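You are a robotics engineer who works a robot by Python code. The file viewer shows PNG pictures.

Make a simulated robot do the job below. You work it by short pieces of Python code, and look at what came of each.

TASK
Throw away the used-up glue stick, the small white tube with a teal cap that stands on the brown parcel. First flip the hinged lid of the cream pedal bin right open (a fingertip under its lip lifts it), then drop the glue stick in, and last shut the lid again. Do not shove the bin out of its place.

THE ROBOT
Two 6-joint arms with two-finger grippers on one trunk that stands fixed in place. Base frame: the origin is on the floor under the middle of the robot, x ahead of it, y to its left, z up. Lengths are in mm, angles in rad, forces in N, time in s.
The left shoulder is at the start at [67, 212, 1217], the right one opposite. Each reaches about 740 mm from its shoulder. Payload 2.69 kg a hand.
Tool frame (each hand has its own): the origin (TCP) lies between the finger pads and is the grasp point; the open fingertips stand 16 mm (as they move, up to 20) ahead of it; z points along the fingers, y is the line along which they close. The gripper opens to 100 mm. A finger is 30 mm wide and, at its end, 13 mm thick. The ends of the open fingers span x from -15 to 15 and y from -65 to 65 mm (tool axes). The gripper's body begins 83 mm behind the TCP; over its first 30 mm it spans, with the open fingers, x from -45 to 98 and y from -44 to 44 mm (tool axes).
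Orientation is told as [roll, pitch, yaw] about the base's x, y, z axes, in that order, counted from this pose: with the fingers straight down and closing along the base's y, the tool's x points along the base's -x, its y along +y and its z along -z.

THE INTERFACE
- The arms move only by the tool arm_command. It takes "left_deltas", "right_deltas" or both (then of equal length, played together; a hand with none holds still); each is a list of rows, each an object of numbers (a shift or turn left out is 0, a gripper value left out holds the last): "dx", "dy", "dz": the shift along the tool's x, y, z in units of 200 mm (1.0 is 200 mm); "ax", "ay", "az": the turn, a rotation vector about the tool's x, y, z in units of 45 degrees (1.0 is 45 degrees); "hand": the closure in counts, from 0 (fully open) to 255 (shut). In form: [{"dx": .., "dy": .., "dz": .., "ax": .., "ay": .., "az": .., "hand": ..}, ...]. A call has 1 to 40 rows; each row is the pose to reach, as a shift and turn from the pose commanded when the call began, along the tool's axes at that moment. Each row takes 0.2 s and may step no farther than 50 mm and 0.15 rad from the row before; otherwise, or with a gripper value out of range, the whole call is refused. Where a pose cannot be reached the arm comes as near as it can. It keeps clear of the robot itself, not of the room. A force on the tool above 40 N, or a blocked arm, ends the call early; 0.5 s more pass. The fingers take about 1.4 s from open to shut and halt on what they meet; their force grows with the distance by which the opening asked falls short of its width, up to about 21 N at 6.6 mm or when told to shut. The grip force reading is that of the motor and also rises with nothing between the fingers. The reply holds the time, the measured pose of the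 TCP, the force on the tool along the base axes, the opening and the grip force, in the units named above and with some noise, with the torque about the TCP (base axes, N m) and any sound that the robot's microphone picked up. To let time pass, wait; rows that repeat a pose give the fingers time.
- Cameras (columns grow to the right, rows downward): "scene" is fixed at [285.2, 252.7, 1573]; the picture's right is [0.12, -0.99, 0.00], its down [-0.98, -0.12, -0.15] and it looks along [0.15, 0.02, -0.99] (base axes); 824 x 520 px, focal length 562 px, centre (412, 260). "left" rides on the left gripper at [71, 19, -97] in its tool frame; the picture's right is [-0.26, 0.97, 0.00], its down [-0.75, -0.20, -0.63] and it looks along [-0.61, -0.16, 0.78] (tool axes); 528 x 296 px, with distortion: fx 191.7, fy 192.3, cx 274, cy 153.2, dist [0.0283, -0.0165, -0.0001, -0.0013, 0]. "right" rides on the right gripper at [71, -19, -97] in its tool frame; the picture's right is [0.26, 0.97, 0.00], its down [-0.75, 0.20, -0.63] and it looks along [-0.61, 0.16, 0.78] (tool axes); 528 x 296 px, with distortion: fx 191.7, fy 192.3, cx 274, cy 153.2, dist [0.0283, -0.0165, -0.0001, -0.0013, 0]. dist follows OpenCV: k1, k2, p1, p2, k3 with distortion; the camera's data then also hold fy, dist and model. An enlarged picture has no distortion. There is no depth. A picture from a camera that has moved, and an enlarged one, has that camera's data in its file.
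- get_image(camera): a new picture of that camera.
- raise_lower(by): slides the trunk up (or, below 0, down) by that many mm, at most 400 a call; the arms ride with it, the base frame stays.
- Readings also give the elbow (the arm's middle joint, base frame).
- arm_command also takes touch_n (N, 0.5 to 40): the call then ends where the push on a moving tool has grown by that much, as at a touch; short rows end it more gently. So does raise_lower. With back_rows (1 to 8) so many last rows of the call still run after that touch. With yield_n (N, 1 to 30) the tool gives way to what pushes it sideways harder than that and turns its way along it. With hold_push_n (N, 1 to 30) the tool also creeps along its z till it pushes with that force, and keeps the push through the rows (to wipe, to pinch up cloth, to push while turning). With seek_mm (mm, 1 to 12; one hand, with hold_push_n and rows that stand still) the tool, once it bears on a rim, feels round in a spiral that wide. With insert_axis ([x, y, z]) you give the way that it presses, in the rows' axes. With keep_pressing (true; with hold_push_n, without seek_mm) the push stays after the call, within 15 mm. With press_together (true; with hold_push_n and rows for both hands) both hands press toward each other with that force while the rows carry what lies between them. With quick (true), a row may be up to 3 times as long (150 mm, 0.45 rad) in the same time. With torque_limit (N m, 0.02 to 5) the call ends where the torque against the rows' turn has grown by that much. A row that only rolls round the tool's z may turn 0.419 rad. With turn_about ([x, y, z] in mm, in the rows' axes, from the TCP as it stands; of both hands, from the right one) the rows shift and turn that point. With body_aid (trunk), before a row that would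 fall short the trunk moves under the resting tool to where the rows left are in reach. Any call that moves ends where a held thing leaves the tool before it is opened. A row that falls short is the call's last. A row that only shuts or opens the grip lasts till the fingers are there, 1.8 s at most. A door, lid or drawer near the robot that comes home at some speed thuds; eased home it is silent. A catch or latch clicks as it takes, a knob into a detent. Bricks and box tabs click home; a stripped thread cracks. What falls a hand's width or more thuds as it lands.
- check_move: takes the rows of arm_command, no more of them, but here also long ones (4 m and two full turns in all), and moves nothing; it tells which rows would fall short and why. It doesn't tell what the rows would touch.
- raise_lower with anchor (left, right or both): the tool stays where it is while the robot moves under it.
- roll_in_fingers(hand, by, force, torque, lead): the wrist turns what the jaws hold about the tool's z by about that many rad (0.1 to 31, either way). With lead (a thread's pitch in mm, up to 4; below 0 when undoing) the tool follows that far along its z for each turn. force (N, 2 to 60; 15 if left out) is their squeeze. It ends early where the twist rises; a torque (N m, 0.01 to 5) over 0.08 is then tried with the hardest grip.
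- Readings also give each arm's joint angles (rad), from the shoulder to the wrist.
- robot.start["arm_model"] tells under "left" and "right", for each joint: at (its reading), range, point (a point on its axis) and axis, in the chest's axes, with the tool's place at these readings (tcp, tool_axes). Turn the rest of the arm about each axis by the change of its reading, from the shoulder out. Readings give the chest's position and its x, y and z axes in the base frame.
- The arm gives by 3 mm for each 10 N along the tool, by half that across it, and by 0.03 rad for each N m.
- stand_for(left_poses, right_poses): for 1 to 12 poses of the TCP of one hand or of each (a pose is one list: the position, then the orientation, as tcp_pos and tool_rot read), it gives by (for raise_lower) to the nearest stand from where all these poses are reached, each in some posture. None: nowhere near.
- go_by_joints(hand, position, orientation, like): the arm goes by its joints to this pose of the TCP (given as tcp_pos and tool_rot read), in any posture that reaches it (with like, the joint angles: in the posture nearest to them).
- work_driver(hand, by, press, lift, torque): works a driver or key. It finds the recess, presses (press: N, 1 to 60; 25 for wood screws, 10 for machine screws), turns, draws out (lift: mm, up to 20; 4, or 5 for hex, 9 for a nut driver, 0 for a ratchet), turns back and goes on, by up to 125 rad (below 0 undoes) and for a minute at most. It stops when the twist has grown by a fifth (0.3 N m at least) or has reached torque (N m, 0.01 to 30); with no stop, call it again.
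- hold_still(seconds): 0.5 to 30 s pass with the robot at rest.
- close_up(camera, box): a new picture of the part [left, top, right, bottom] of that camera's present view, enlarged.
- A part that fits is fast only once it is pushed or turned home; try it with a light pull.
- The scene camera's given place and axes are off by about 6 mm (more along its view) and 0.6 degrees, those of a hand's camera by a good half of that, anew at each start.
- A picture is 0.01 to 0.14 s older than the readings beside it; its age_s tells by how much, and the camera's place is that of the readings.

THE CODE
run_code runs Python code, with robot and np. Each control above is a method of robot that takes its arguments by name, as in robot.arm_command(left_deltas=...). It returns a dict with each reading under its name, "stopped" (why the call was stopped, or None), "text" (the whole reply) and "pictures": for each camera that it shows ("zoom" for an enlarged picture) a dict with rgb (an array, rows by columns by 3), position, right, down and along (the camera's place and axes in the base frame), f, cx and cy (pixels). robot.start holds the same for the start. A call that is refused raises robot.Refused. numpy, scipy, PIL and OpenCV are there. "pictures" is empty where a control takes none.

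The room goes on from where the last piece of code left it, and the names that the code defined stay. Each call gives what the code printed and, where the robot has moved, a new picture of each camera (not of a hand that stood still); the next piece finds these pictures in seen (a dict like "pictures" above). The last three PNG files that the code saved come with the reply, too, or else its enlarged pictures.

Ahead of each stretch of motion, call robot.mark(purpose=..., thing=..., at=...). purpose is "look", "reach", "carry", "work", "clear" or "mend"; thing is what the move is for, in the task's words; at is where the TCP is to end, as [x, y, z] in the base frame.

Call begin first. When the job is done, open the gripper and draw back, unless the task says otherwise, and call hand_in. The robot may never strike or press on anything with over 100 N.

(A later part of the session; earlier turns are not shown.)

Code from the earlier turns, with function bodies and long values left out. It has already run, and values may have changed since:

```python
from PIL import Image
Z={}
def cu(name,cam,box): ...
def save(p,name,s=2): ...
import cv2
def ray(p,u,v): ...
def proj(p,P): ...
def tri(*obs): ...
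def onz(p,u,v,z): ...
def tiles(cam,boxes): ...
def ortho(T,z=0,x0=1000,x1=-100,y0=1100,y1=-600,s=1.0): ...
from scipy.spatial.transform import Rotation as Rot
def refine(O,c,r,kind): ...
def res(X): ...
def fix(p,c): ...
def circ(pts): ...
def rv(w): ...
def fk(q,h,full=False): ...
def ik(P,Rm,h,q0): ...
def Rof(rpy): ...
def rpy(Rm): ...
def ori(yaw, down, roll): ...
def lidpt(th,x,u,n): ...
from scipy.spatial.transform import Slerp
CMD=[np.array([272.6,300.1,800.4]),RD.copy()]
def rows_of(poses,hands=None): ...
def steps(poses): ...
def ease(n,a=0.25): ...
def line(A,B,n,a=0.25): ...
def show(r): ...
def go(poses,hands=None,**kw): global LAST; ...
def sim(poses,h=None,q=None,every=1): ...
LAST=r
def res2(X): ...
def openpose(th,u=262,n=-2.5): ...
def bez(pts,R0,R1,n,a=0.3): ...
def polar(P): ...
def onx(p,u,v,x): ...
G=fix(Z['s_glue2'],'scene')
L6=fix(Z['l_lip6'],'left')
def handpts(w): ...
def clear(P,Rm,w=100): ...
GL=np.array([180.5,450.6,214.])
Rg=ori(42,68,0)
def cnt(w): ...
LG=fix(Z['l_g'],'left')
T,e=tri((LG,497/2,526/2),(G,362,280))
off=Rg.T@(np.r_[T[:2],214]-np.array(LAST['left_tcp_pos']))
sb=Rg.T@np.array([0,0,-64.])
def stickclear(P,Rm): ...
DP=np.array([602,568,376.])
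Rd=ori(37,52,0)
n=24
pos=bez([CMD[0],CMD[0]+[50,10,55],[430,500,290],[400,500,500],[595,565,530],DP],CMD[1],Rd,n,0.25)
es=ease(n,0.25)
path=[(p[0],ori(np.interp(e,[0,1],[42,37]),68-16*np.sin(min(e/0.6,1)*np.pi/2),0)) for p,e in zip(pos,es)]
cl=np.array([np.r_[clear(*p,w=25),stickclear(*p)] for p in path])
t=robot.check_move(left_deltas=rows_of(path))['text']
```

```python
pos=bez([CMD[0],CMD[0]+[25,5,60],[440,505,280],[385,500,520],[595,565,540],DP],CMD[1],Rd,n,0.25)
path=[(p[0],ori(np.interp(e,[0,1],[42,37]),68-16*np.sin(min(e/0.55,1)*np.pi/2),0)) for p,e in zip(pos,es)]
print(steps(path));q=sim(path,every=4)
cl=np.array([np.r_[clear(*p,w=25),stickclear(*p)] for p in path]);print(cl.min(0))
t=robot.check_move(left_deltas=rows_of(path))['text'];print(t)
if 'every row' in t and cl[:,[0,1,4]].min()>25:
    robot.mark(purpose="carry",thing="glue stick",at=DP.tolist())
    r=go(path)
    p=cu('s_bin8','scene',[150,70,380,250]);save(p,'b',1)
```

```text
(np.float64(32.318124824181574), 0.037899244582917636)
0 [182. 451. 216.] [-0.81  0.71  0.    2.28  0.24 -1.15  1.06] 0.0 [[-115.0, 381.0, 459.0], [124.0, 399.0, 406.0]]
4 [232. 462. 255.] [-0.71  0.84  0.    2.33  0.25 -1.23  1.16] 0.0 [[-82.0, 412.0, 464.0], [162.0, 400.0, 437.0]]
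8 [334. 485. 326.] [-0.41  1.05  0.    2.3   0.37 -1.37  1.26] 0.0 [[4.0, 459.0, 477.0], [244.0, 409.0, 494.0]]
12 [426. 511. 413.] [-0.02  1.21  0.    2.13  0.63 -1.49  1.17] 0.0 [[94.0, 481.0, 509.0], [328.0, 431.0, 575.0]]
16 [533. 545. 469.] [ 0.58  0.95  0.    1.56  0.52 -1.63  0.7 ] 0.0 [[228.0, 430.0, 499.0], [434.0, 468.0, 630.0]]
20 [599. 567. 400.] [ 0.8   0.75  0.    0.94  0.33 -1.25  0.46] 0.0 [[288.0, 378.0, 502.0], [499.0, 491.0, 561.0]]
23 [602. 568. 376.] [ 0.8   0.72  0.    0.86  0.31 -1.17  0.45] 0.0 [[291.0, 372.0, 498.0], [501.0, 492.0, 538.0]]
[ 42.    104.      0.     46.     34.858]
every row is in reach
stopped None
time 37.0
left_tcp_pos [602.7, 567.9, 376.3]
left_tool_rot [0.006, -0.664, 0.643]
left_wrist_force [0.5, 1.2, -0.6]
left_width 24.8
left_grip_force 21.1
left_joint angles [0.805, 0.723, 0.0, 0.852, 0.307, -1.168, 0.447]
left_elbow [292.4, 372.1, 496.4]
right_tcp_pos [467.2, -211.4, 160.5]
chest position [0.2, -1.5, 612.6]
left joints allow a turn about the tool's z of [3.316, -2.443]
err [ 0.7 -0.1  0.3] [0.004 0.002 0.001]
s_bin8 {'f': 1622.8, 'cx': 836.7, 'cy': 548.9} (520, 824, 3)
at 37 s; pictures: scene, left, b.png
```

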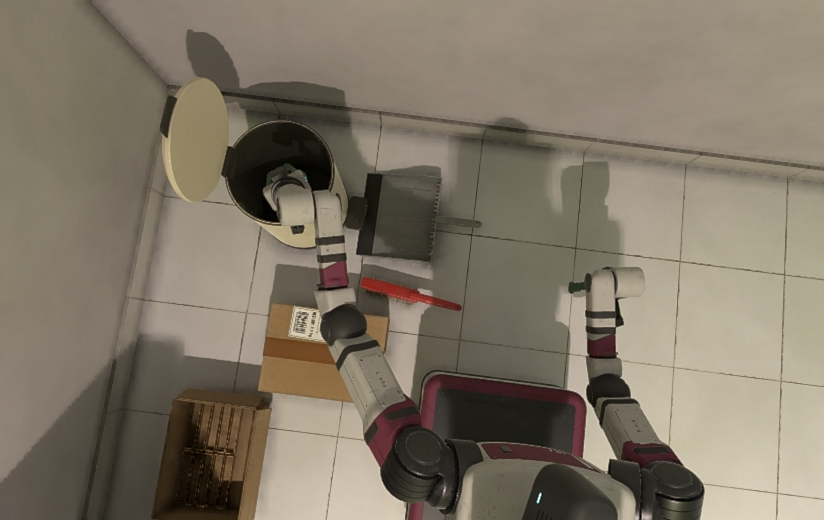

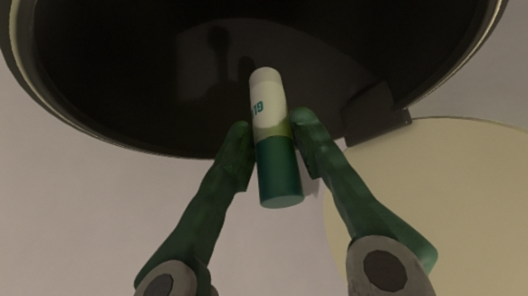

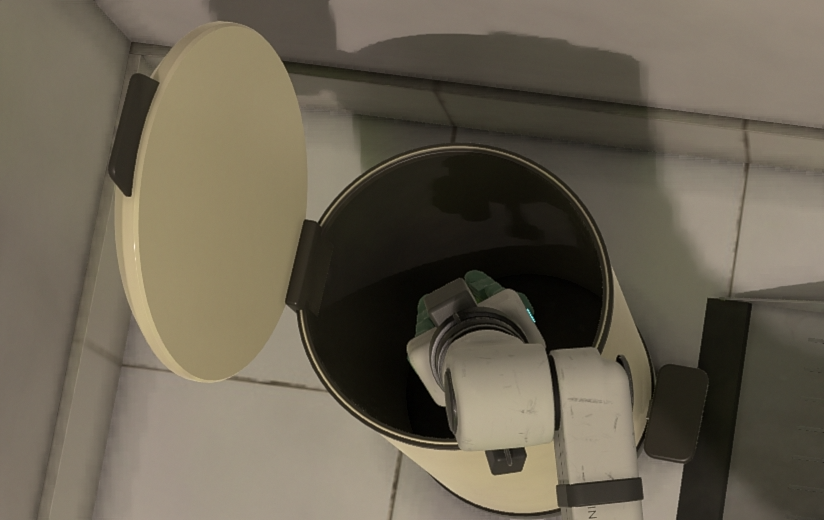

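```python
robot.mark(purpose="clear",thing="glue stick",at=DP.tolist())
r=go([tuple(CMD)],[cnt(56)]);print(r['text'][:200]);print([k for k in r])
p=cu('s_in','scene',[230,130,350,230])
im=np.asarray(p['rgb']).astype(float);Image.fromarray((255*(im/255)**0.5).astype(np.uint8)).save('a.png')
```

```text
stopped None
time 38.2
left_tcp_pos [602.8, 567.9, 376.8]
left_tool_rot [0.006, -0.664, 0.643]
left_wrist_force [-0.4, -0.2, 0.4]
left_width 56.4
left_grip_force 0.0
left_joint angles [0.806, 0.723, 0.0, 0.85, 0.307, -1.168, 0.445]
left_elbow [292.1, 373.0, 498.5]
right_tcp_pos [467.1, -211.5, 160.5]
chest position [0.1, -1.6, 612.6]
left_mean force [0.13, 0.0, 0.05]
right_mean force [0.28, -0.14, -0.04]
left joints allow a turn about the tool's z of [3.316, -2.443]
heard thud
err [ 0.8 -0.1  0.8] [0.004 0.002 0.001]
time: 38.2
left_tcp_pos: [602.8, 567.9, 376.8]
left_tool_rot: [0.006, -0.664, 0.643]
left_wrist_force: [-0.4, -0.2, 0.4]
left_mean force: [0.13, 0.0, 0.05]
left_moment: [-0.02, 0.0, -0.01]
left_width:
['stopped', 'text', 'time', 'left_tcp_pos', 'left_tool_rot', 'left_wrist_force', 'left_mean force', 'left_moment', 'left_width', 'left_grip_force', 'left_joint angles', 'left_elbow', 'right_tcp_pos', 'right_tool_rot', 'right_wrist_force', 'right_mean force', 'right_moment', 'right_width', 'right_grip_force', 'right_joint angles', 'right_elbow', "left joints allow a turn about the tool's z of", 'trunk travel left (down, up)', 'chest position', 'chest axes', 'heard', 'pictures']
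s_in {'f': 2921.1, 'cx': 1046.4, 'cy': 676.0} (520, 824, 3)
at 38 s; pictures: scene, left, a.png
```

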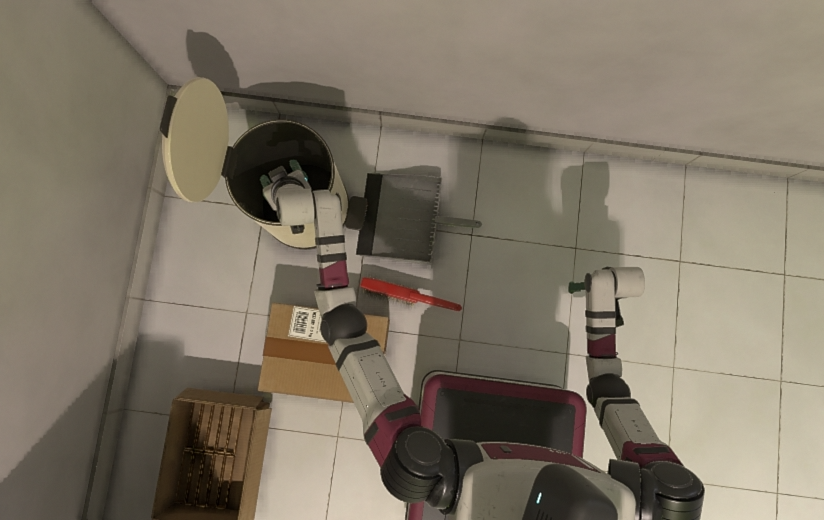

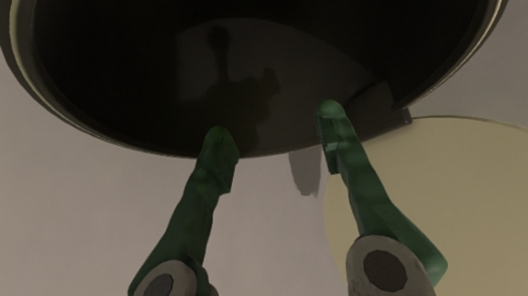

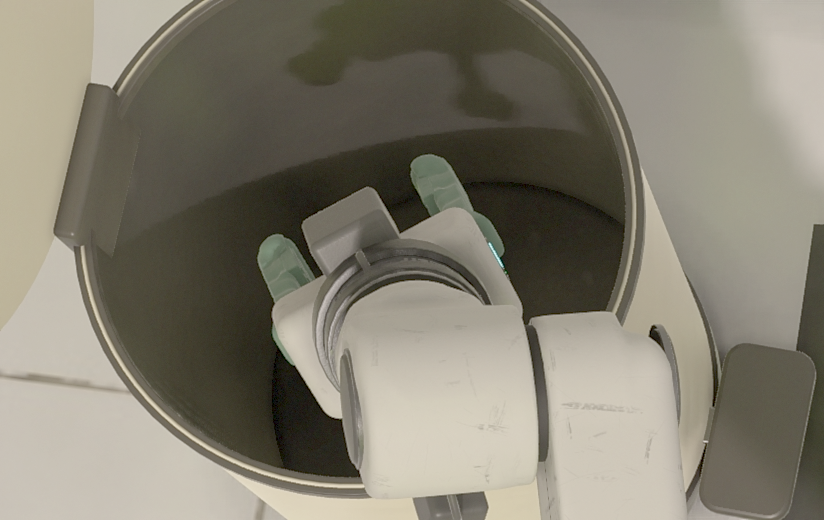

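```python
S7=fix(Z['s_bin7'],'scene')
rim7=np.array([onz(S7,u/2,v/2,346) for u,v in [(920,293),(735,348),(645,447),(602,640),(690,812),(900,887),(1100,817),(1215,590),(1150,398)]]);print(circ(rim7))
BIN=dict(h=np.array([625.6,706.5,347.]),psi=np.radians(-3.4))
def frame(th):
    t=np.radians(th);ps=BIN['psi'];ex=np.array([np.cos(ps),np.sin(ps),0]);ey=np.array([-np.sin(ps),np.cos(ps),0]);ez=np.array([0,0,1.])
    return np.stack([ex,-np.cos(t)*ey+np.sin(t)*ez,np.sin(t)*ey+np.cos(t)*ez],1)
def l2w(th,p):return BIN['h']+np.asarray(p,float)@frame(th).T
def w2l(th,P):return (np.asarray(P)-BIN['h'])@frame(th)
UC,RL=124.,125.5
def overlay(p,th,name,s=2):
    im=cv2.resize(np.asarray(p['rgb']).astype(np.uint8),None,fx=s,fy=s,interpolation=cv2.INTER_CUBIC)
    a=np.linspace(0,2*np.pi,145)
    cur=[(np.stack([RL*np.sin(a),UC+RL*np.cos(a),0*a+n],1),c) for n,c in((-0.5,(255,0,0)),(8,(0,0,255)))]
    lip=np.array([(-38.6,244,7.7),(-33,270,7.7),(33,270,7.7),(38.6,244,7.7)]);cur.append((np.vstack([np.linspace(lip[i],lip[i+1],12) for i in range(3)]),(0,255,0)))
    for c,col in cur:
        W=l2w(th,c);ok=(W-p['position'])@p['along']>20
        for u,v in proj(p,W[ok])*s:
            if abs(u)<5000 and abs(v)<5000:cv2.circle(im,(int(round(u)),int(round(v))),2,col,-1)
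    Image.fromarray(im).save(name+'.png')
print(w2l(95,[587.3,734,591.4]),w2l(95.3,[662.8,726,593.7]))
L8=fix(cu('l_lid8','left',[280,70,528,296]),'left')
overlay(S7,95,'a');overlay(L6,95,'b');overlay(L8,95,'c')
```

```text
(array([618.455, 583.142, 120.443]), array([ 0.072,  0.301, -1.07 , -0.039,  1.186, -0.51 , -0.212, -0.341,  0.613]))
[-39.864 245.665   3.783] [ 35.978 247.647  -1.209]
l_lid8 {'f': 245.2, 'cx': 154.4, 'cy': 107.3} (296, 528, 3)
at 38 s; pictures: a.png, b.png, c.png
```

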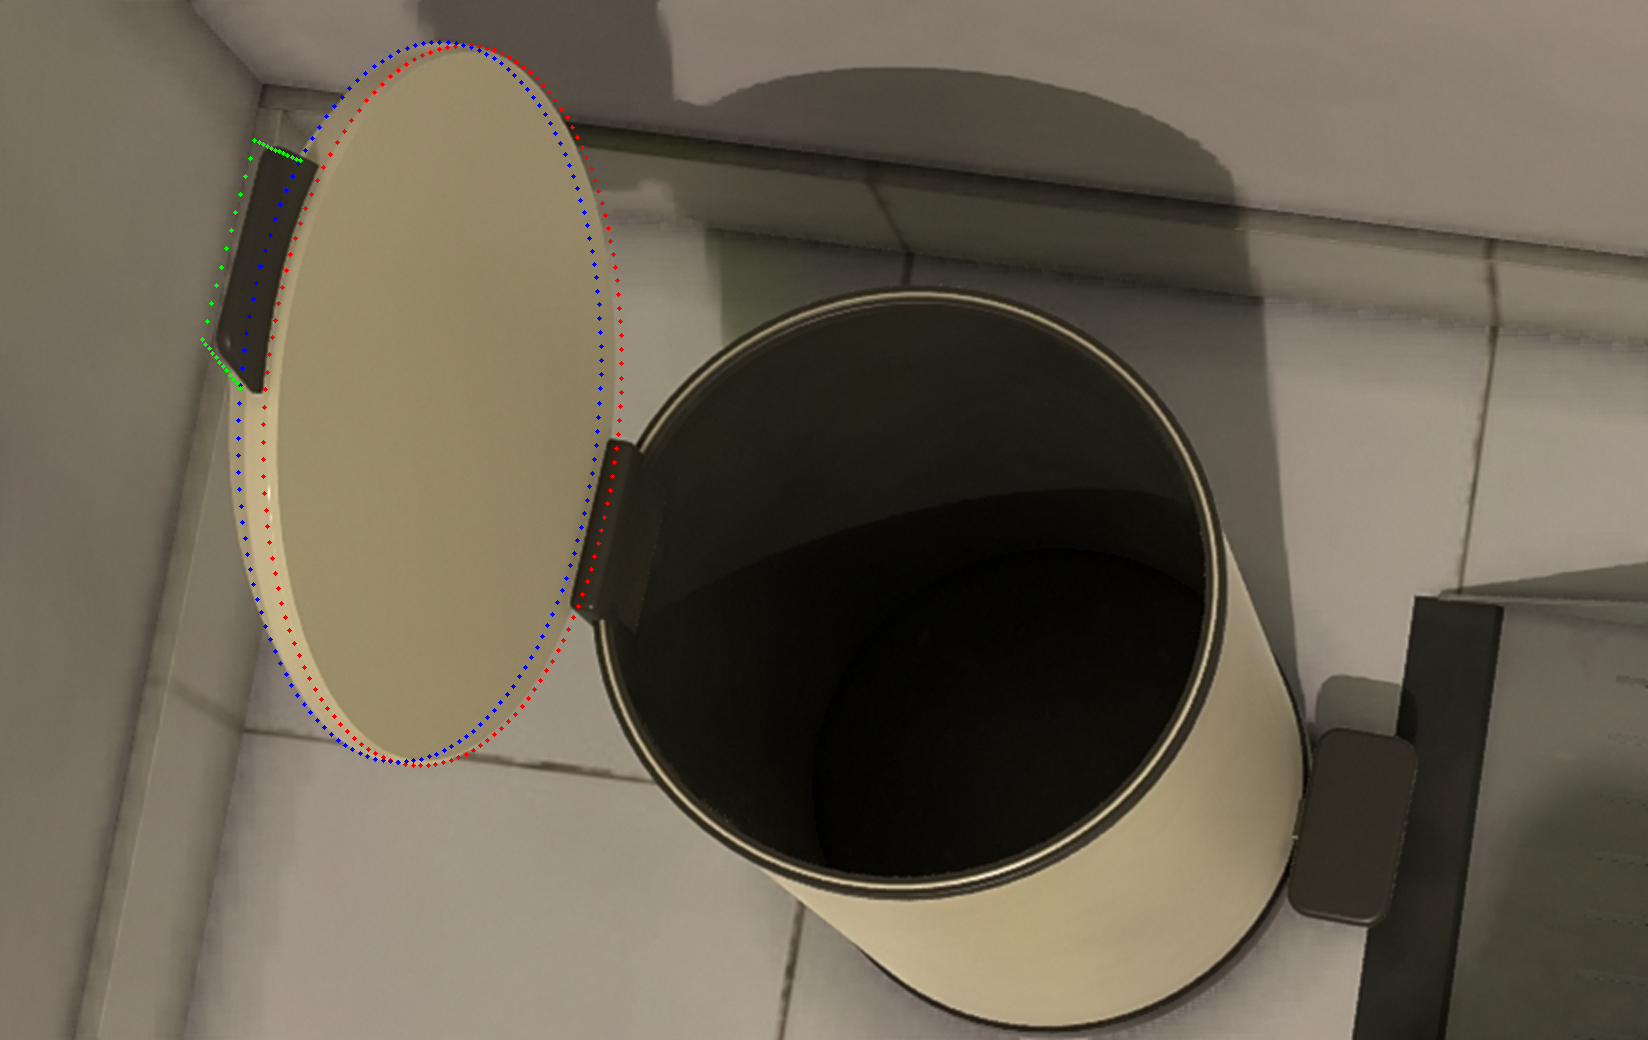

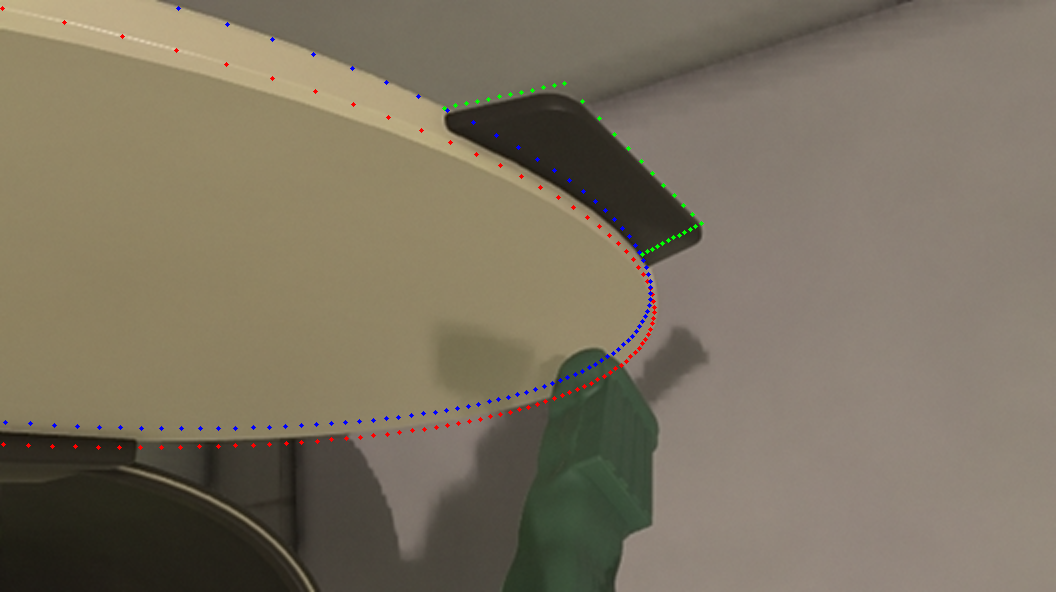

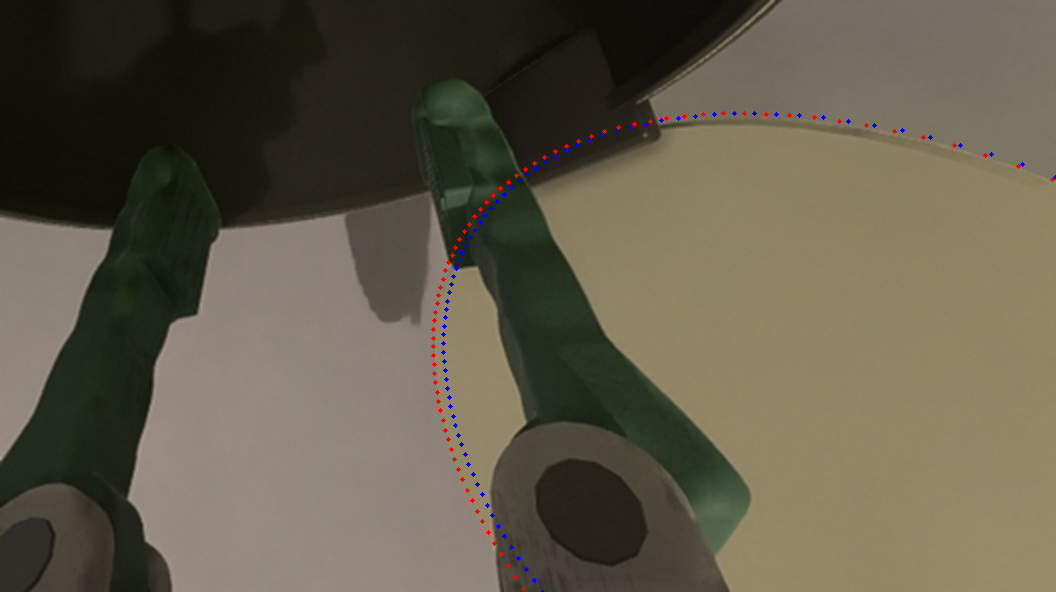

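```python
TH0=94.4
def lidsdf(L):
    r=np.hypot(L[:,0],L[:,1]-UC-0.5)
    top=np.interp(r,[0,60,95,110,125.5],[27,26,23,19,8])
    dz=np.maximum(-1-L[:,2],(L[:,2]-top)*0.9);dr=r-RL
    d1=np.where((dz<0)&(dr<0),np.maximum(dz,dr),np.hypot(np.maximum(dz,0),np.maximum(dr,0)))
    q=np.abs(L-[0,255,6])-[34,15.5,2]
    d2=np.linalg.norm(np.maximum(q,0),axis=1)+np.minimum(q.max(1),0)
    return np.minimum(d1,d2)
def tipz(w):return np.interp(w,[0,30,56,100],[20,20,19.5,16])
def finger(w,s):
    # sphere centres (radius 5) filling a finger
    tz=tipz(w);pts=[]
    for z in np.arange(tz-5,-60,-4):
        hw=10 if z>tz-12 else 6
        y0=w/2+5+(0 if z>tz-38 else 5)
        for x in np.linspace(-hw,hw,5):
            for y in (y0,y0+3):pts.append((x,s*y,z))
    return np.array(pts)
def gaps(P,Rm,w,th):
    out=[]
    for s in(-1,1):
        L=w2l(th,P+finger(w,s)@Rm.T);out.append(lidsdf(L).min()-5)
    out.append(lidsdf(w2l(th,P+handpts(w)[32:]@Rm.T)).min())
    return np.array(out)
W=56
for phi in (35,45,55,65):
  for yaw in (28,34,40):
    for dn,ro in ((0,20),(10,20),(20,20)):
        Rm=ori(yaw,dn,ro);E=l2w(TH0,[-RL*np.sin(np.radians(phi)),UC+RL*np.cos(np.radians(phi)),8])
        P=E-Rm@np.array([0,W/2-12,0])
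        q,e=ik(P,Rm,612.6,[0.7,1.,0,.8,0.3,-0.6,0.3]);print(phi,yaw,dn,P.round(),q.round(2),round(e,1),gaps(P,Rm,W,TH0).round())
```

```text
35 28 0 [562. 723. 567.] [ 0.54  1.12  0.    0.9   0.68 -0.17 -0.09] 0.0 [13.  9. 29.]
35 28 10 [561. 722. 567.] [ 0.59  1.17  0.    0.94  0.81 -0.44 -0.19] 0.0 [15. 10. 46.]
35 28 20 [561. 722. 567.] [ 0.73  1.19  0.    0.85  0.88 -0.7  -0.33] 0.0 [18. 10. 60.]
35 34 0 [564. 724. 567.] [ 0.57  1.05  0.    0.8   0.08 -0.15  0.44] 0.0 [ 9.  9. 30.]
35 34 10 [563. 723. 567.] [ 0.6   1.12  0.    0.93  0.49 -0.46  0.08] 0.0 [12.  9. 48.]
35 34 20 [562. 723. 567.] [ 0.73  1.14  0.    0.88  0.64 -0.71 -0.11] 0.0 [15. 10. 62.]
35 40 0 [565. 725. 567.] [ 0.61  1.02  0.    0.7  -0.4  -0.17  0.88] 0.0 [ 5.  8. 33.]
35 40 10 [564. 724. 567.] [ 0.64  1.06  0.    0.9   0.23 -0.51  0.28] 0.0 [ 8.  9. 50.]
35 40 20 [563. 723. 567.] [ 0.76  1.09  0.    0.87  0.43 -0.74  0.05] 0.0 [11.  9. 64.]
45 28 0 [546. 723. 553.] [ 0.43  1.12  0.    0.94  0.5  -0.11  0.15] 0.0 [13. 10. 45.]
45 28 10 [545. 722. 553.] [ 0.45  1.2   0.    1.03  0.76 -0.39 -0.05] 0.0 [15. 11. 58.]
45 28 20 [544. 722. 553.] [ 0.57  1.23  0.    0.99  0.9  -0.66 -0.2 ] 0.0 [18. 11. 69.]
45 34 0 [547. 724. 553.] [ 0.47  1.07  0.    0.8  -0.27 -0.07  0.86] 0.0 [ 9. 10. 45.]
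45 34 10 [546. 723. 553.] [ 0.47  1.14  0.    1.02  0.44 -0.44  0.22] 0.0 [12. 10. 59.]
45 34 20 [545. 723. 553.] [ 0.58  1.18  0.    1.01  0.65 -0.69  0.  ] 0.0 [15. 10. 70.]
45 40 0 [548. 725. 553.] [ 0.49  1.05  0.    0.77 -0.53 -0.17  1.09] 0.0 [ 5. 10. 46.]
45 40 10 [547. 724. 553.] [ 0.52  1.09  0.    1.    0.2  -0.5   0.4 ] 0.0 [ 8. 10. 61.]
45 40 20 [547. 723. 553.] [ 0.62  1.13  0.    1.    0.45 -0.74  0.16] 0.0 [11. 10. 71.]
55 28 0 [531. 722. 536.] [ 0.35  1.11  0.    0.91  0.2  -0.02  0.48] 0.0 [13. 11. 57.]
55 28 10 [531. 722. 536.] [ 0.34  1.21  0.    1.09  0.7  -0.34  0.07] 0.0 [15. 10. 68.]
55 28 20 [530. 721. 537.] [ 0.43  1.26  0.    1.08  0.89 -0.6  -0.11] 0.0 [18. 10. 77.]
55 34 0 [533. 723. 536.] [ 0.38  1.1   0.    0.83 -0.42 -0.06  1.08] 5.4 [ 9. 11. 57.]
55 34 10 [532. 723. 536.] [ 0.37  1.15  0.    1.08  0.37 -0.39  0.34] 0.0 [12. 11. 68.]
55 34 20 [531. 722. 537.] [ 0.45  1.21  0.    1.1   0.65 -0.65  0.1 ] 0.0 [15. 11. 77.]
55 40 0 [534. 724. 536.] [ 0.4   1.08  0.    0.78 -0.86 -0.13  1.49] 0.0 [ 5. 11. 57.]
55 40 10 [533. 723. 536.] [ 0.41  1.1   0.    1.06  0.15 -0.48  0.52] 0.0 [ 8. 11. 68.]
55 40 20 [533. 723. 537.] [ 0.49  1.15  0.    1.09  0.44 -0.71  0.25] 0.0 [11. 11. 78.]
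65 28 0 [520. 721. 517.] [0.3  1.1  0.   0.89 0.12 0.05 0.57] 5.0 [13. 10. 67.]
65 28 10 [520. 721. 518.] [ 0.26  1.2   0.    1.11  0.62 -0.28  0.17] 0.0 [15. 10. 77.]
65 28 20 [519. 721. 518.] [ 0.33  1.26  0.    1.13  0.87 -0.54 -0.03] 0.0 [18.  9. 84.]
65 34 0 [522. 722. 517.] [ 0.3   1.11  0.    0.87 -0.54 -0.07  1.24] 11.4 [ 9. 10. 66.]
65 34 10 [521. 722. 518.] [ 0.29  1.15  0.    1.09  0.29 -0.34  0.46] 0.0 [12. 10. 76.]
65 34 20 [520. 721. 518.] [ 0.35  1.21  0.    1.14  0.62 -0.6   0.19] 0.0 [15. 10. 84.]
65 40 0 [523. 723. 517.] [ 0.33  1.13  0.    0.76 -1.33 -0.1   2.04] 0.0 [ 5. 11. 66.]
65 40 10 [522. 723. 518.] [ 0.33  1.1   0.    1.08  0.07 -0.44  0.62] 0.0 [ 8. 10. 75.]
65 40 20 [522. 722. 518.] [ 0.4   1.16  0.    1.14  0.42 -0.67  0.34] 0.0 [11. 10. 84.]
at 38 s; pictures: none, as the robot has not moved
```

```python
phi=36;Rs=ori(28,15,20);E=l2w(TH0,[-RL*np.sin(np.radians(phi)),UC+RL*np.cos(np.radians(phi)),8])
PS=E-Rs@np.array([0,W/2-12,0])
CW=np.array([8.5,-(W/2+6.5),tipz(W)-6.5])
L0=w2l(TH0,PS+Rs@CW);print(PS,L0)
n=18
pos=bez([CMD[0],CMD[0]+[-25,0,110],PS-150*Rs[:,2]+[0,0,-30],PS-75*Rs[:,2],PS],CMD[1],Rs,n,0.3)
sl=Slerp([0,1],Rot.from_matrix([CMD[1],Rs]));er=np.r_[ease(n-4,0.3),1,1,1,1]
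app=[(p[0],sl(min(e,1)).as_matrix()) for p,e in zip(pos,er)]
print(steps(app));q=sim(app,every=2)
print(np.array([np.r_[gaps(*p,W,TH0),clear(*p,w=W)[0]] for p in app]).T.round())
TS0=TH0+np.degrees((L0[2]+7.5)/L0[1]);L1_=w2l(TS0,PS+Rs@CW);print(TS0,L1_)
def sm(x):x=np.clip(x,0,1);return x*x*(3-2*x)
UL=262.
def closepose(th):
    f=np.clip((TS0-th)/(TS0-10),0,1);s=sm((72-th)/(72-28))
    Rm=ori(28+(44-28)*f,15+(8-15)*f,20+70*f)
    L=np.array([L1_[0]+(-8-L1_[0])*sm((78-th)/(78-38)),L1_[1]+(UL-L1_[1])*s,L1_[2]+(-2.5-L1_[2])*sm((36-th)/16)])
    return l2w(th,L)-Rm@CW,Rm
for th in list(np.arange(TS0,0,-5))+[0,-2]:
    P,Rm=closepose(th);q,e=ik(P,Rm,612.6,q)
    ts=np.arange(th-8,th+20,0.25);g=np.array([gaps(P,Rm,W,t) for t in ts])
    lo=ts[g[:,0]<0];hi=ts[g[:,1]<0]
    print(round(th),P.round(),q.round(2),round(e,1),'lo',lo.max().round(1) if len(lo) else None,'hi',hi.min().round(1) if len(hi) else None,'body',g[:48,2].min().round(),'bin',clear(P,Rm,W)[0])
```

```text
[559.27  722.169 565.967] [-45.42  195.174 -24.654]
(np.float64(26.564070028175), 0.08033536327123493)
0 [601. 568. 378.] [ 0.79  0.73  0.    0.88  0.31 -1.17  0.45] 0.0 [[289.0, 373.0, 496.0], [500.0, 491.0, 539.0]]
2 [596. 569. 397.] [ 0.71  0.76  0.    1.05  0.31 -1.21  0.47] 0.0 [[271.0, 385.0, 485.0], [485.0, 487.0, 549.0]]
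4 [579. 576. 432.] [ 0.57  0.84  0.    1.31  0.32 -1.21  0.48] 0.0 [[237.0, 409.0, 475.0], [453.0, 486.0, 566.0]]
6 [551. 592. 474.] [ 0.41  1.    0.    1.53  0.39 -1.14  0.52] 0.0 [[190.0, 445.0, 486.0], [409.0, 496.0, 586.0]]
8 [522. 615. 512.] [ 0.2   1.21  0.    1.64  0.45 -0.93  0.62] 0.0 [[135.0, 479.0, 521.0], [365.0, 517.0, 601.0]]
10 [500. 646. 548.] [-0.03  1.44  0.    1.6   0.43 -0.61  0.8 ] 0.0 [[93.0, 498.0, 576.0], [331.0, 551.0, 615.0]]
12 [509. 689. 572.] [ 0.13  1.41  0.    1.39  0.63 -0.5   0.45] 0.0 [[116.0, 495.0, 571.0], [335.0, 595.0, 627.0]]
14 [540. 712. 571.] [ 0.45  1.26  0.    1.13  0.79 -0.56 -0.  ] 0.0 [[174.0, 477.0, 554.0], [366.0, 619.0, 624.0]]
16 [557. 721. 567.] [ 0.61  1.2   0.    0.95  0.85 -0.57 -0.21] 0.0 [[206.0, 465.0, 557.0], [382.0, 628.0, 620.0]]
17 [559. 722. 566.] [ 0.63  1.19  0.    0.93  0.85 -0.57 -0.24] 0.0 [[210.0, 463.0, 558.0], [384.0, 629.0, 619.0]]
[[150. 150. 151. 151. 150. 146. 140. 133. 123. 111.  95.  75.  53.  38.  28.  21.  18.  16.]
 [ 97.  97.  97.  96.  94.  89.  83.  76.  66.  53.  43.  37.  26.  15.   9.  10.  10.  10.]
 [125. 127. 130. 133. 134. 134. 133. 134. 138. 140. 139. 134. 115.  94.  77.  65.  58.  55.]
 [ 44.  48.  55.  64.  77.  93. 109. 125. 142. 156. 171. 186. 192. 186. 180. 175. 172. 171.]]
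89.36409581044998 [-45.42  196.584  -7.427]
89 [559. 722. 566.] [ 0.63  1.19  0.    0.93  0.85 -0.57 -0.24] 0.0 lo 89.4 hi 98.1 body 40.0 bin 171.0
84 [559. 704. 566.] [ 0.53  1.18  0.    1.08  0.68 -0.58 -0.08] 0.0 lo 84.4 hi 93.1 body 40.0 bin 171.0
79 [559. 685. 565.] [ 0.46  1.17  0.    1.2   0.54 -0.61  0.03] 0.0 lo 79.4 hi 88.4 body 41.0 bin 170.0
74 [560. 667. 563.] [ 0.42  1.15  0.    1.29  0.41 -0.66  0.09] 0.0 lo 74.4 hi 83.1 body 42.0 bin 168.0
69 [563. 648. 559.] [ 0.41  1.11  0.    1.36  0.3  -0.71  0.1 ] 0.0 lo 69.4 hi 78.1 body 40.0 bin 165.0
64 [569. 628. 557.] [ 0.42  1.06  0.    1.41  0.2  -0.78  0.07] 0.0 lo 64.4 hi 73.1 body 39.0 bin 165.0
59 [575. 606. 557.] [ 0.44  1.    0.    1.46  0.11 -0.85  0.02] 0.0 lo 59.4 hi 68.6 body 39.0 bin 166.0
54 [582. 583. 555.] [ 0.47  0.92  0.    1.5   0.02 -0.92 -0.05] 0.0 lo 54.4 hi 63.1 body 41.0 bin 164.0
49 [589. 558. 552.] [ 0.5   0.84  0.    1.54 -0.08 -0.99 -0.13] 0.0 lo 49.4 hi 57.4 body 47.0 bin 161.0
44 [593. 534. 547.] [ 0.52  0.75  0.    1.56 -0.18 -1.04 -0.21] 0.0 lo 44.4 hi 52.9 body 54.0 bin 157.0
39 [596. 510. 537.] [ 0.53  0.66  0.    1.58 -0.29 -1.07 -0.28] 0.0 lo 39.4 hi 48.9 body 61.0 bin 149.0
34 [597. 490. 524.] [ 0.53  0.57  0.    1.59 -0.39 -1.08 -0.35] 0.0 lo 33.4 hi None body 67.0 bin 132.0
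29 [597. 474. 508.] [ 0.52  0.49  0.    1.57 -0.5  -1.06 -0.4 ] 0.0 lo 28.6 hi None body 72.0 bin 115.0
24 [598. 462. 489.] [ 0.5   0.43  0.    1.53 -0.6  -1.03 -0.42] 0.0 lo 24.1 hi None body 73.0 bin 96.0
19 [600. 452. 468.] [ 0.48  0.37  0.    1.47 -0.7  -0.98 -0.43] 0.0 lo 19.4 hi None body 74.0 bin 76.0
14 [601. 443. 446.] [ 0.47  0.33  0.    1.4  -0.81 -0.94 -0.42] 0.0 lo 14.4 hi 25.9 body 75.0 bin 54.0
9 [602. 437. 423.] [ 0.46  0.29  0.    1.32 -0.92 -0.89 -0.38] 0.0 lo 9.4 hi 20.6 body 75.0 bin 33.0
4 [602. 434. 400.] [ 0.44  0.28  0.    1.25 -1.   -0.85 -0.28] 0.0 lo 4.4 hi 15.4 body 76.0 bin 12.0
0 [602. 434. 380.] [ 0.43  0.27  0.    1.18 -1.07 -0.81 -0.18] 0.0 lo 0.2 hi 11.0 body 75.0 bin 7.0
-2 [602. 434. 371.] [ 0.42  0.27  0.    1.15 -1.11 -0.79 -0.13] 0.0 lo -1.8 hi 9.0 body 74.0 bin 5.0
at 38 s; pictures: none, as the robot has not moved
```

```python
n=19
pos=bez([CMD[0],CMD[0]+[-25,0,110],PS-145*Rs[:,2]+[0,6,-35],PS-75*Rs[:,2]+[0,7,-5],PS],CMD[1],Rs,n,0.33)
sl=Slerp([0,1],Rot.from_matrix([CMD[1],Rs]));er=np.r_[ease(n-4,0.3),1,1,1,1]
app=[(p[0],sl(min(e,1)).as_matrix()) for p,e in zip(pos,er)]
g=np.array([np.r_[gaps(*p,W,TH0),clear(*p,w=W)[0]] for p in app]);print(g.T.round())
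t=robot.check_move(left_deltas=rows_of(app))['text'];print(t)
if 'every row' in t and g.min()>8:
    robot.mark(purpose="reach",thing="lid of the pedal bin",at=PS.round().tolist())
    r=go(app)
    L9=fix(cu('l_lid9','left',[130,30,430,230]),'left');overlay(L9,TH0,'a')
    p=cu('s_bin9','scene',[140,70,370,250]);im=np.asarray(p['rgb']).astype(float);Image.fromarray((255*(im/255)**0.6).astype(np.uint8)).resize((1648,1040),Image.BICUBIC).save('b.png')
```

```text
[[150. 150. 151. 151. 150. 147. 141. 134. 125. 114.  99.  82.  61.  44.  32.  25.  20.  17.  16.]
 [ 97.  97.  97.  96.  94.  91.  85.  77.  68.  56.  43.  35.  29.  21.  12.  10.  10.  10.  10.]
 [125. 127. 129. 132. 134. 133. 131. 130. 132. 134. 135. 133. 125. 105.  87.  73.  63.  57.  55.]
 [ 43.  47.  52.  60.  70.  83.  99. 115. 130. 146. 159. 173. 186. 189. 184. 179. 175. 172. 171.]]
every row is in reach
stopped None
time 42.3
left_tcp_pos [560.4, 720.9, 565.1]
left_tool_rot [0.908, -1.141, -0.464]
left_wrist_force [-0.1, 0.1, 0.5]
left_width 56.4
left_grip_force 0.1
left_joint angles [0.634, 1.187, 0.0, 0.929, 0.848, -0.565, -0.234]
left_elbow [210.7, 462.9, 554.8]
right_tcp_pos [467.2, -211.3, 160.4]
chest position [0.2, -1.5, 612.6]
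left joints allow a turn about the tool's z of [2.793, -3.142]
err [ 1.13  -1.269 -0.867] [-0.001 -0.003  0.002]
l_lid9 {'f': 286.8, 'cx': 254.5, 'cy': 182.0} (296, 528, 3)
s_bin9 {'f': 1622.8, 'cx': 865.6, 'cy': 548.9} (520, 824, 3)
at 42 s; pictures: scene, left, a.png, b.png
```

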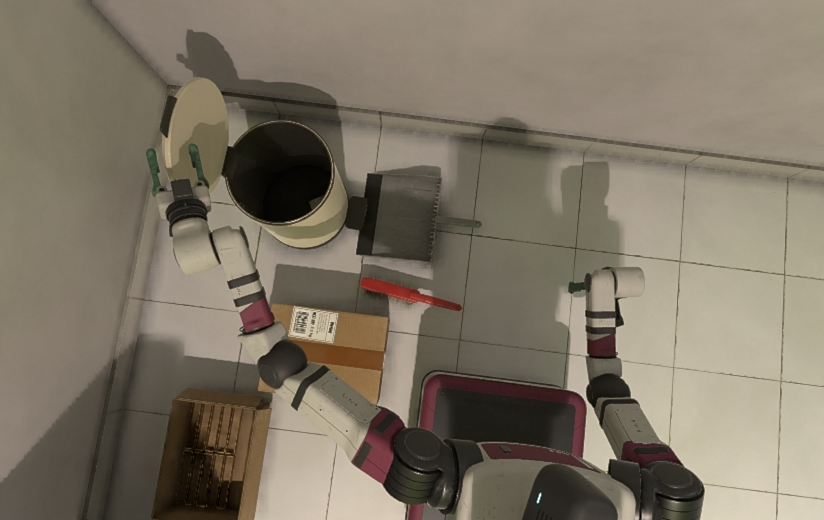

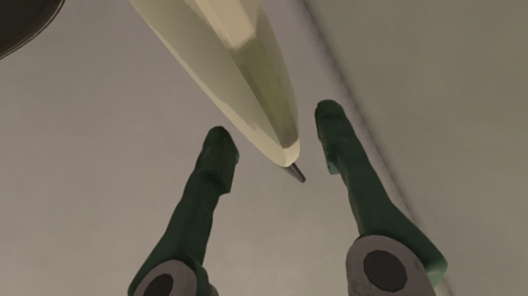

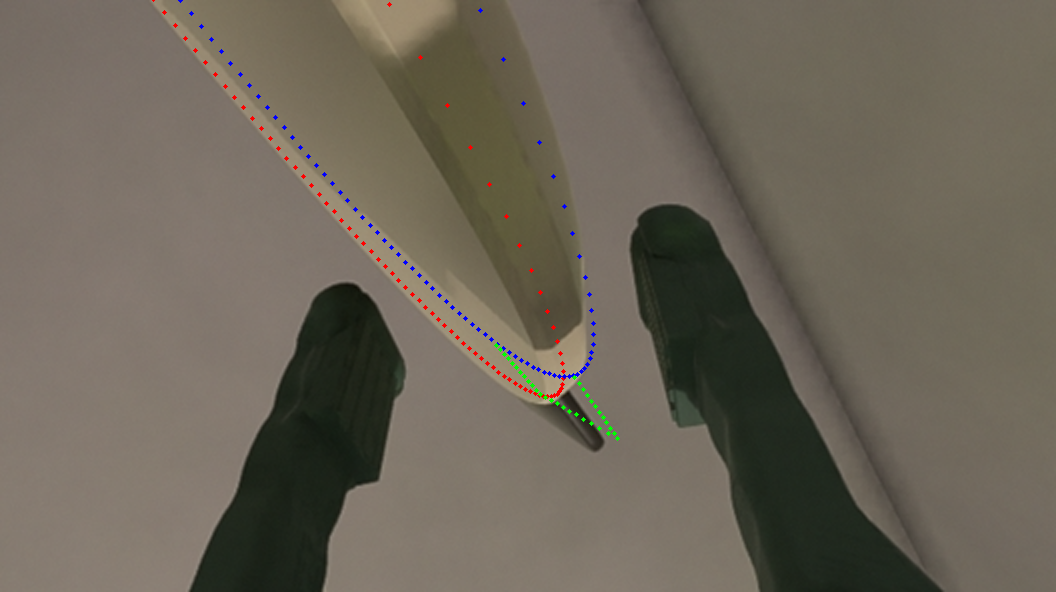

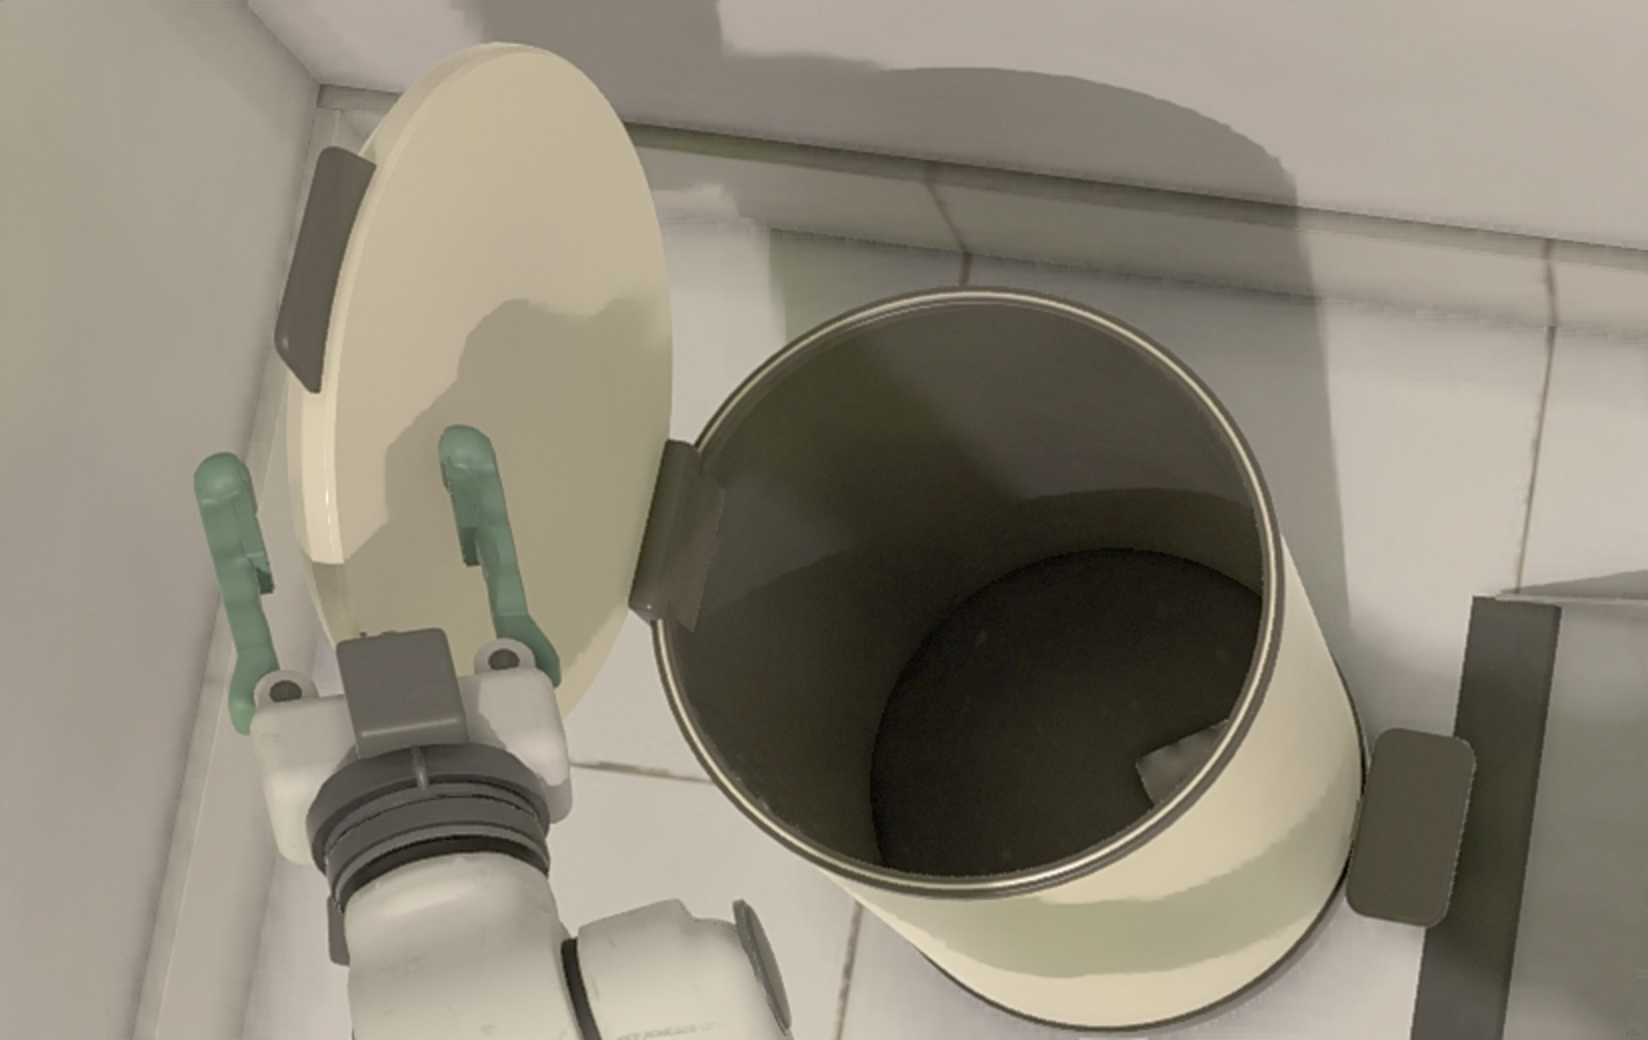

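```python
path=[closepose(TS0+(55-TS0)*s) for s in ease(13,0.3)]
full=path+[closepose(55-57*s) for s in ease(22,0.3)]
t=robot.check_move(left_deltas=rows_of(full))['text'];print(t,steps(full))
if 'every row' in t:
    robot.mark(purpose="work",thing="lid of the pedal bin",at=closepose(-2)[0].round().tolist())
    r=go(path)
    L10=fix(cu('l_lid10','left',[100,20,400,230]),'left');overlay(L10,55.6,'a')
    S10=fix(cu('s_bin10','scene',[170,70,380,250]),'scene');overlay(S10,55.6,'b')
```

```text
every row is in reach (np.float64(18.62649151218428), 0.05698158200730455)
stopped None
time 45.1
left_tcp_pos [581.7, 585.7, 554.5]
left_tool_rot [1.304, -0.679, -0.791]
left_wrist_force [-0.1, 0.0, -0.2]
left_width 56.4
left_grip_force 0.1
left_joint angles [0.469, 0.929, 0.0, 1.497, 0.023, -0.915, -0.037]
left_elbow [204.6, 429.9, 475.5]
right_tcp_pos [467.2, -211.2, 160.4]
chest position [0.2, -1.6, 612.6]
left joints allow a turn about the tool's z of [2.967, -2.967]
err [ 0.24  -0.27  -1.066] [-0.002 -0.004  0.001]
l_lid10 {'f': 273.5, 'cx': 297.1, 'cy': 187.4} (296, 528, 3)
s_bin10 {'f': 1622.8, 'cx': 807.8, 'cy': 548.9} (520, 824, 3)
at 45 s; pictures: scene, left, a.png, b.png
```

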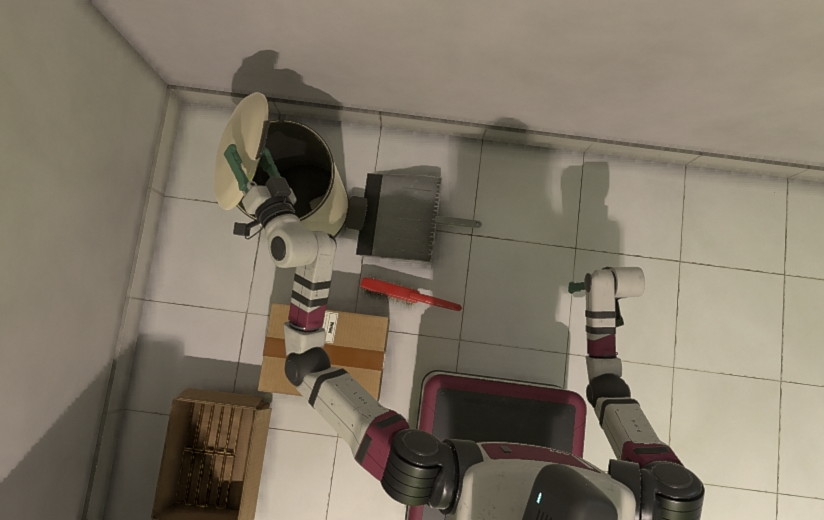

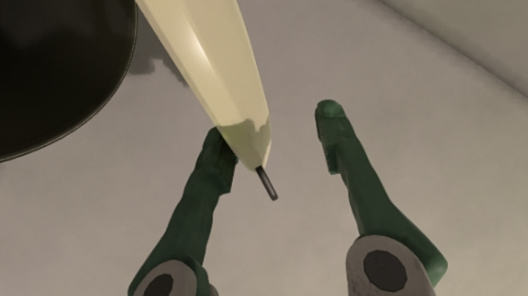

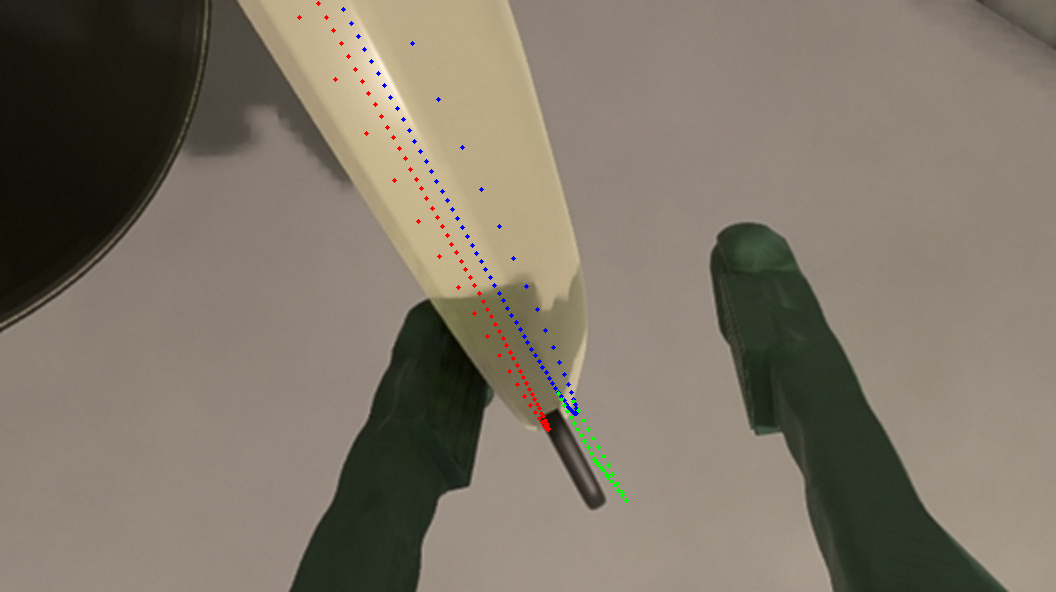

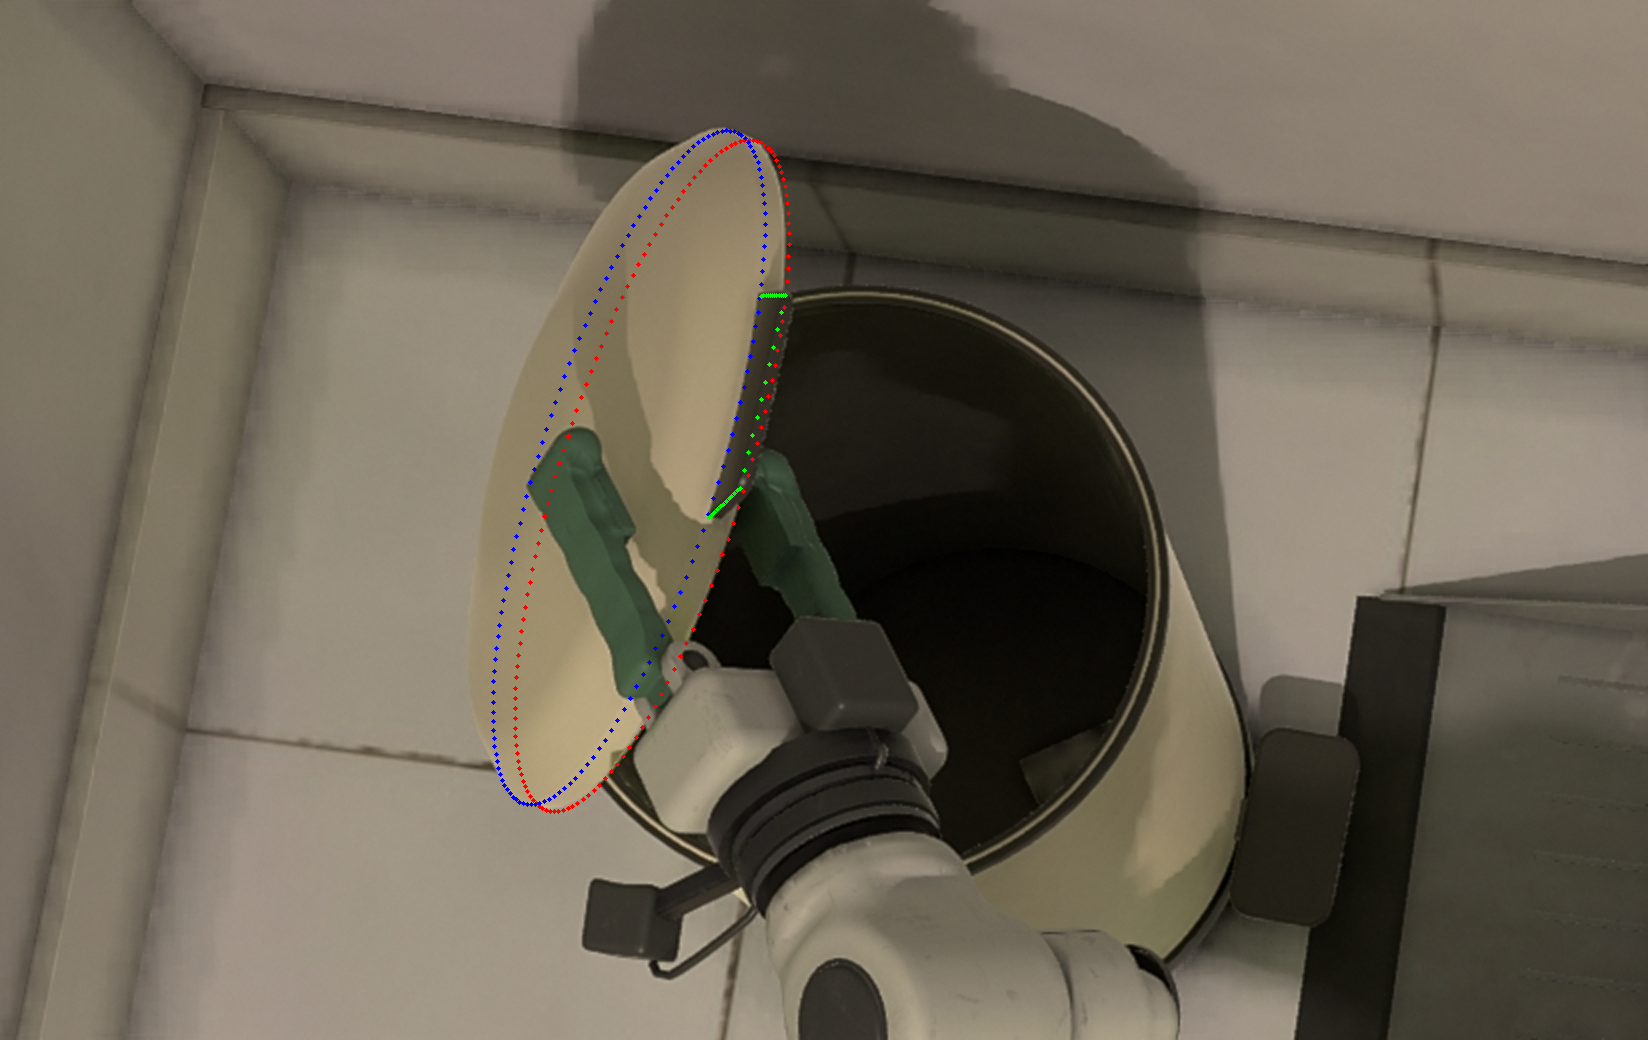

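```python
path=[closepose(55-50*s) for s in ease(18,0.3)]
robot.mark(purpose="work",thing="lid of the pedal bin",at=closepose(-1.5)[0].round().tolist())
r=go(path)
L11=fix(cu('l_lid11','left',[110,40,370,220]),'left');overlay(L11,5,'a')
S11=fix(cu('s_bin11','scene',[210,100,390,250]),'scene');overlay(S11,5,'b')
```

```text
stopped None
time 49.1
left_tcp_pos [603.0, 434.7, 402.5]
left_tool_rot [1.428, -0.001, -0.806]
left_wrist_force [0.3, -0.2, -1.1]
left_width 56.4
left_grip_force 0.0
left_joint angles [0.44, 0.279, 0.0, 1.264, -0.983, -0.853, -0.297]
left_elbow [225.0, 279.6, 372.8]
right_tcp_pos [467.1, -211.5, 160.4]
chest position [0.2, -1.5, 612.6]
left joints allow a turn about the tool's z of [2.618, -3.316]
err [ 0.78   0.208 -0.818] [-0.003  0.002 -0.003]
l_lid11 {'f': 318.7, 'cx': 318.6, 'cy': 185.8} (296, 528, 3)
s_bin11 {'f': 1947.4, 'cx': 800.3, 'cy': 554.7} (520, 824, 3)
at 49 s; pictures: scene, left, a.png, b.png
```

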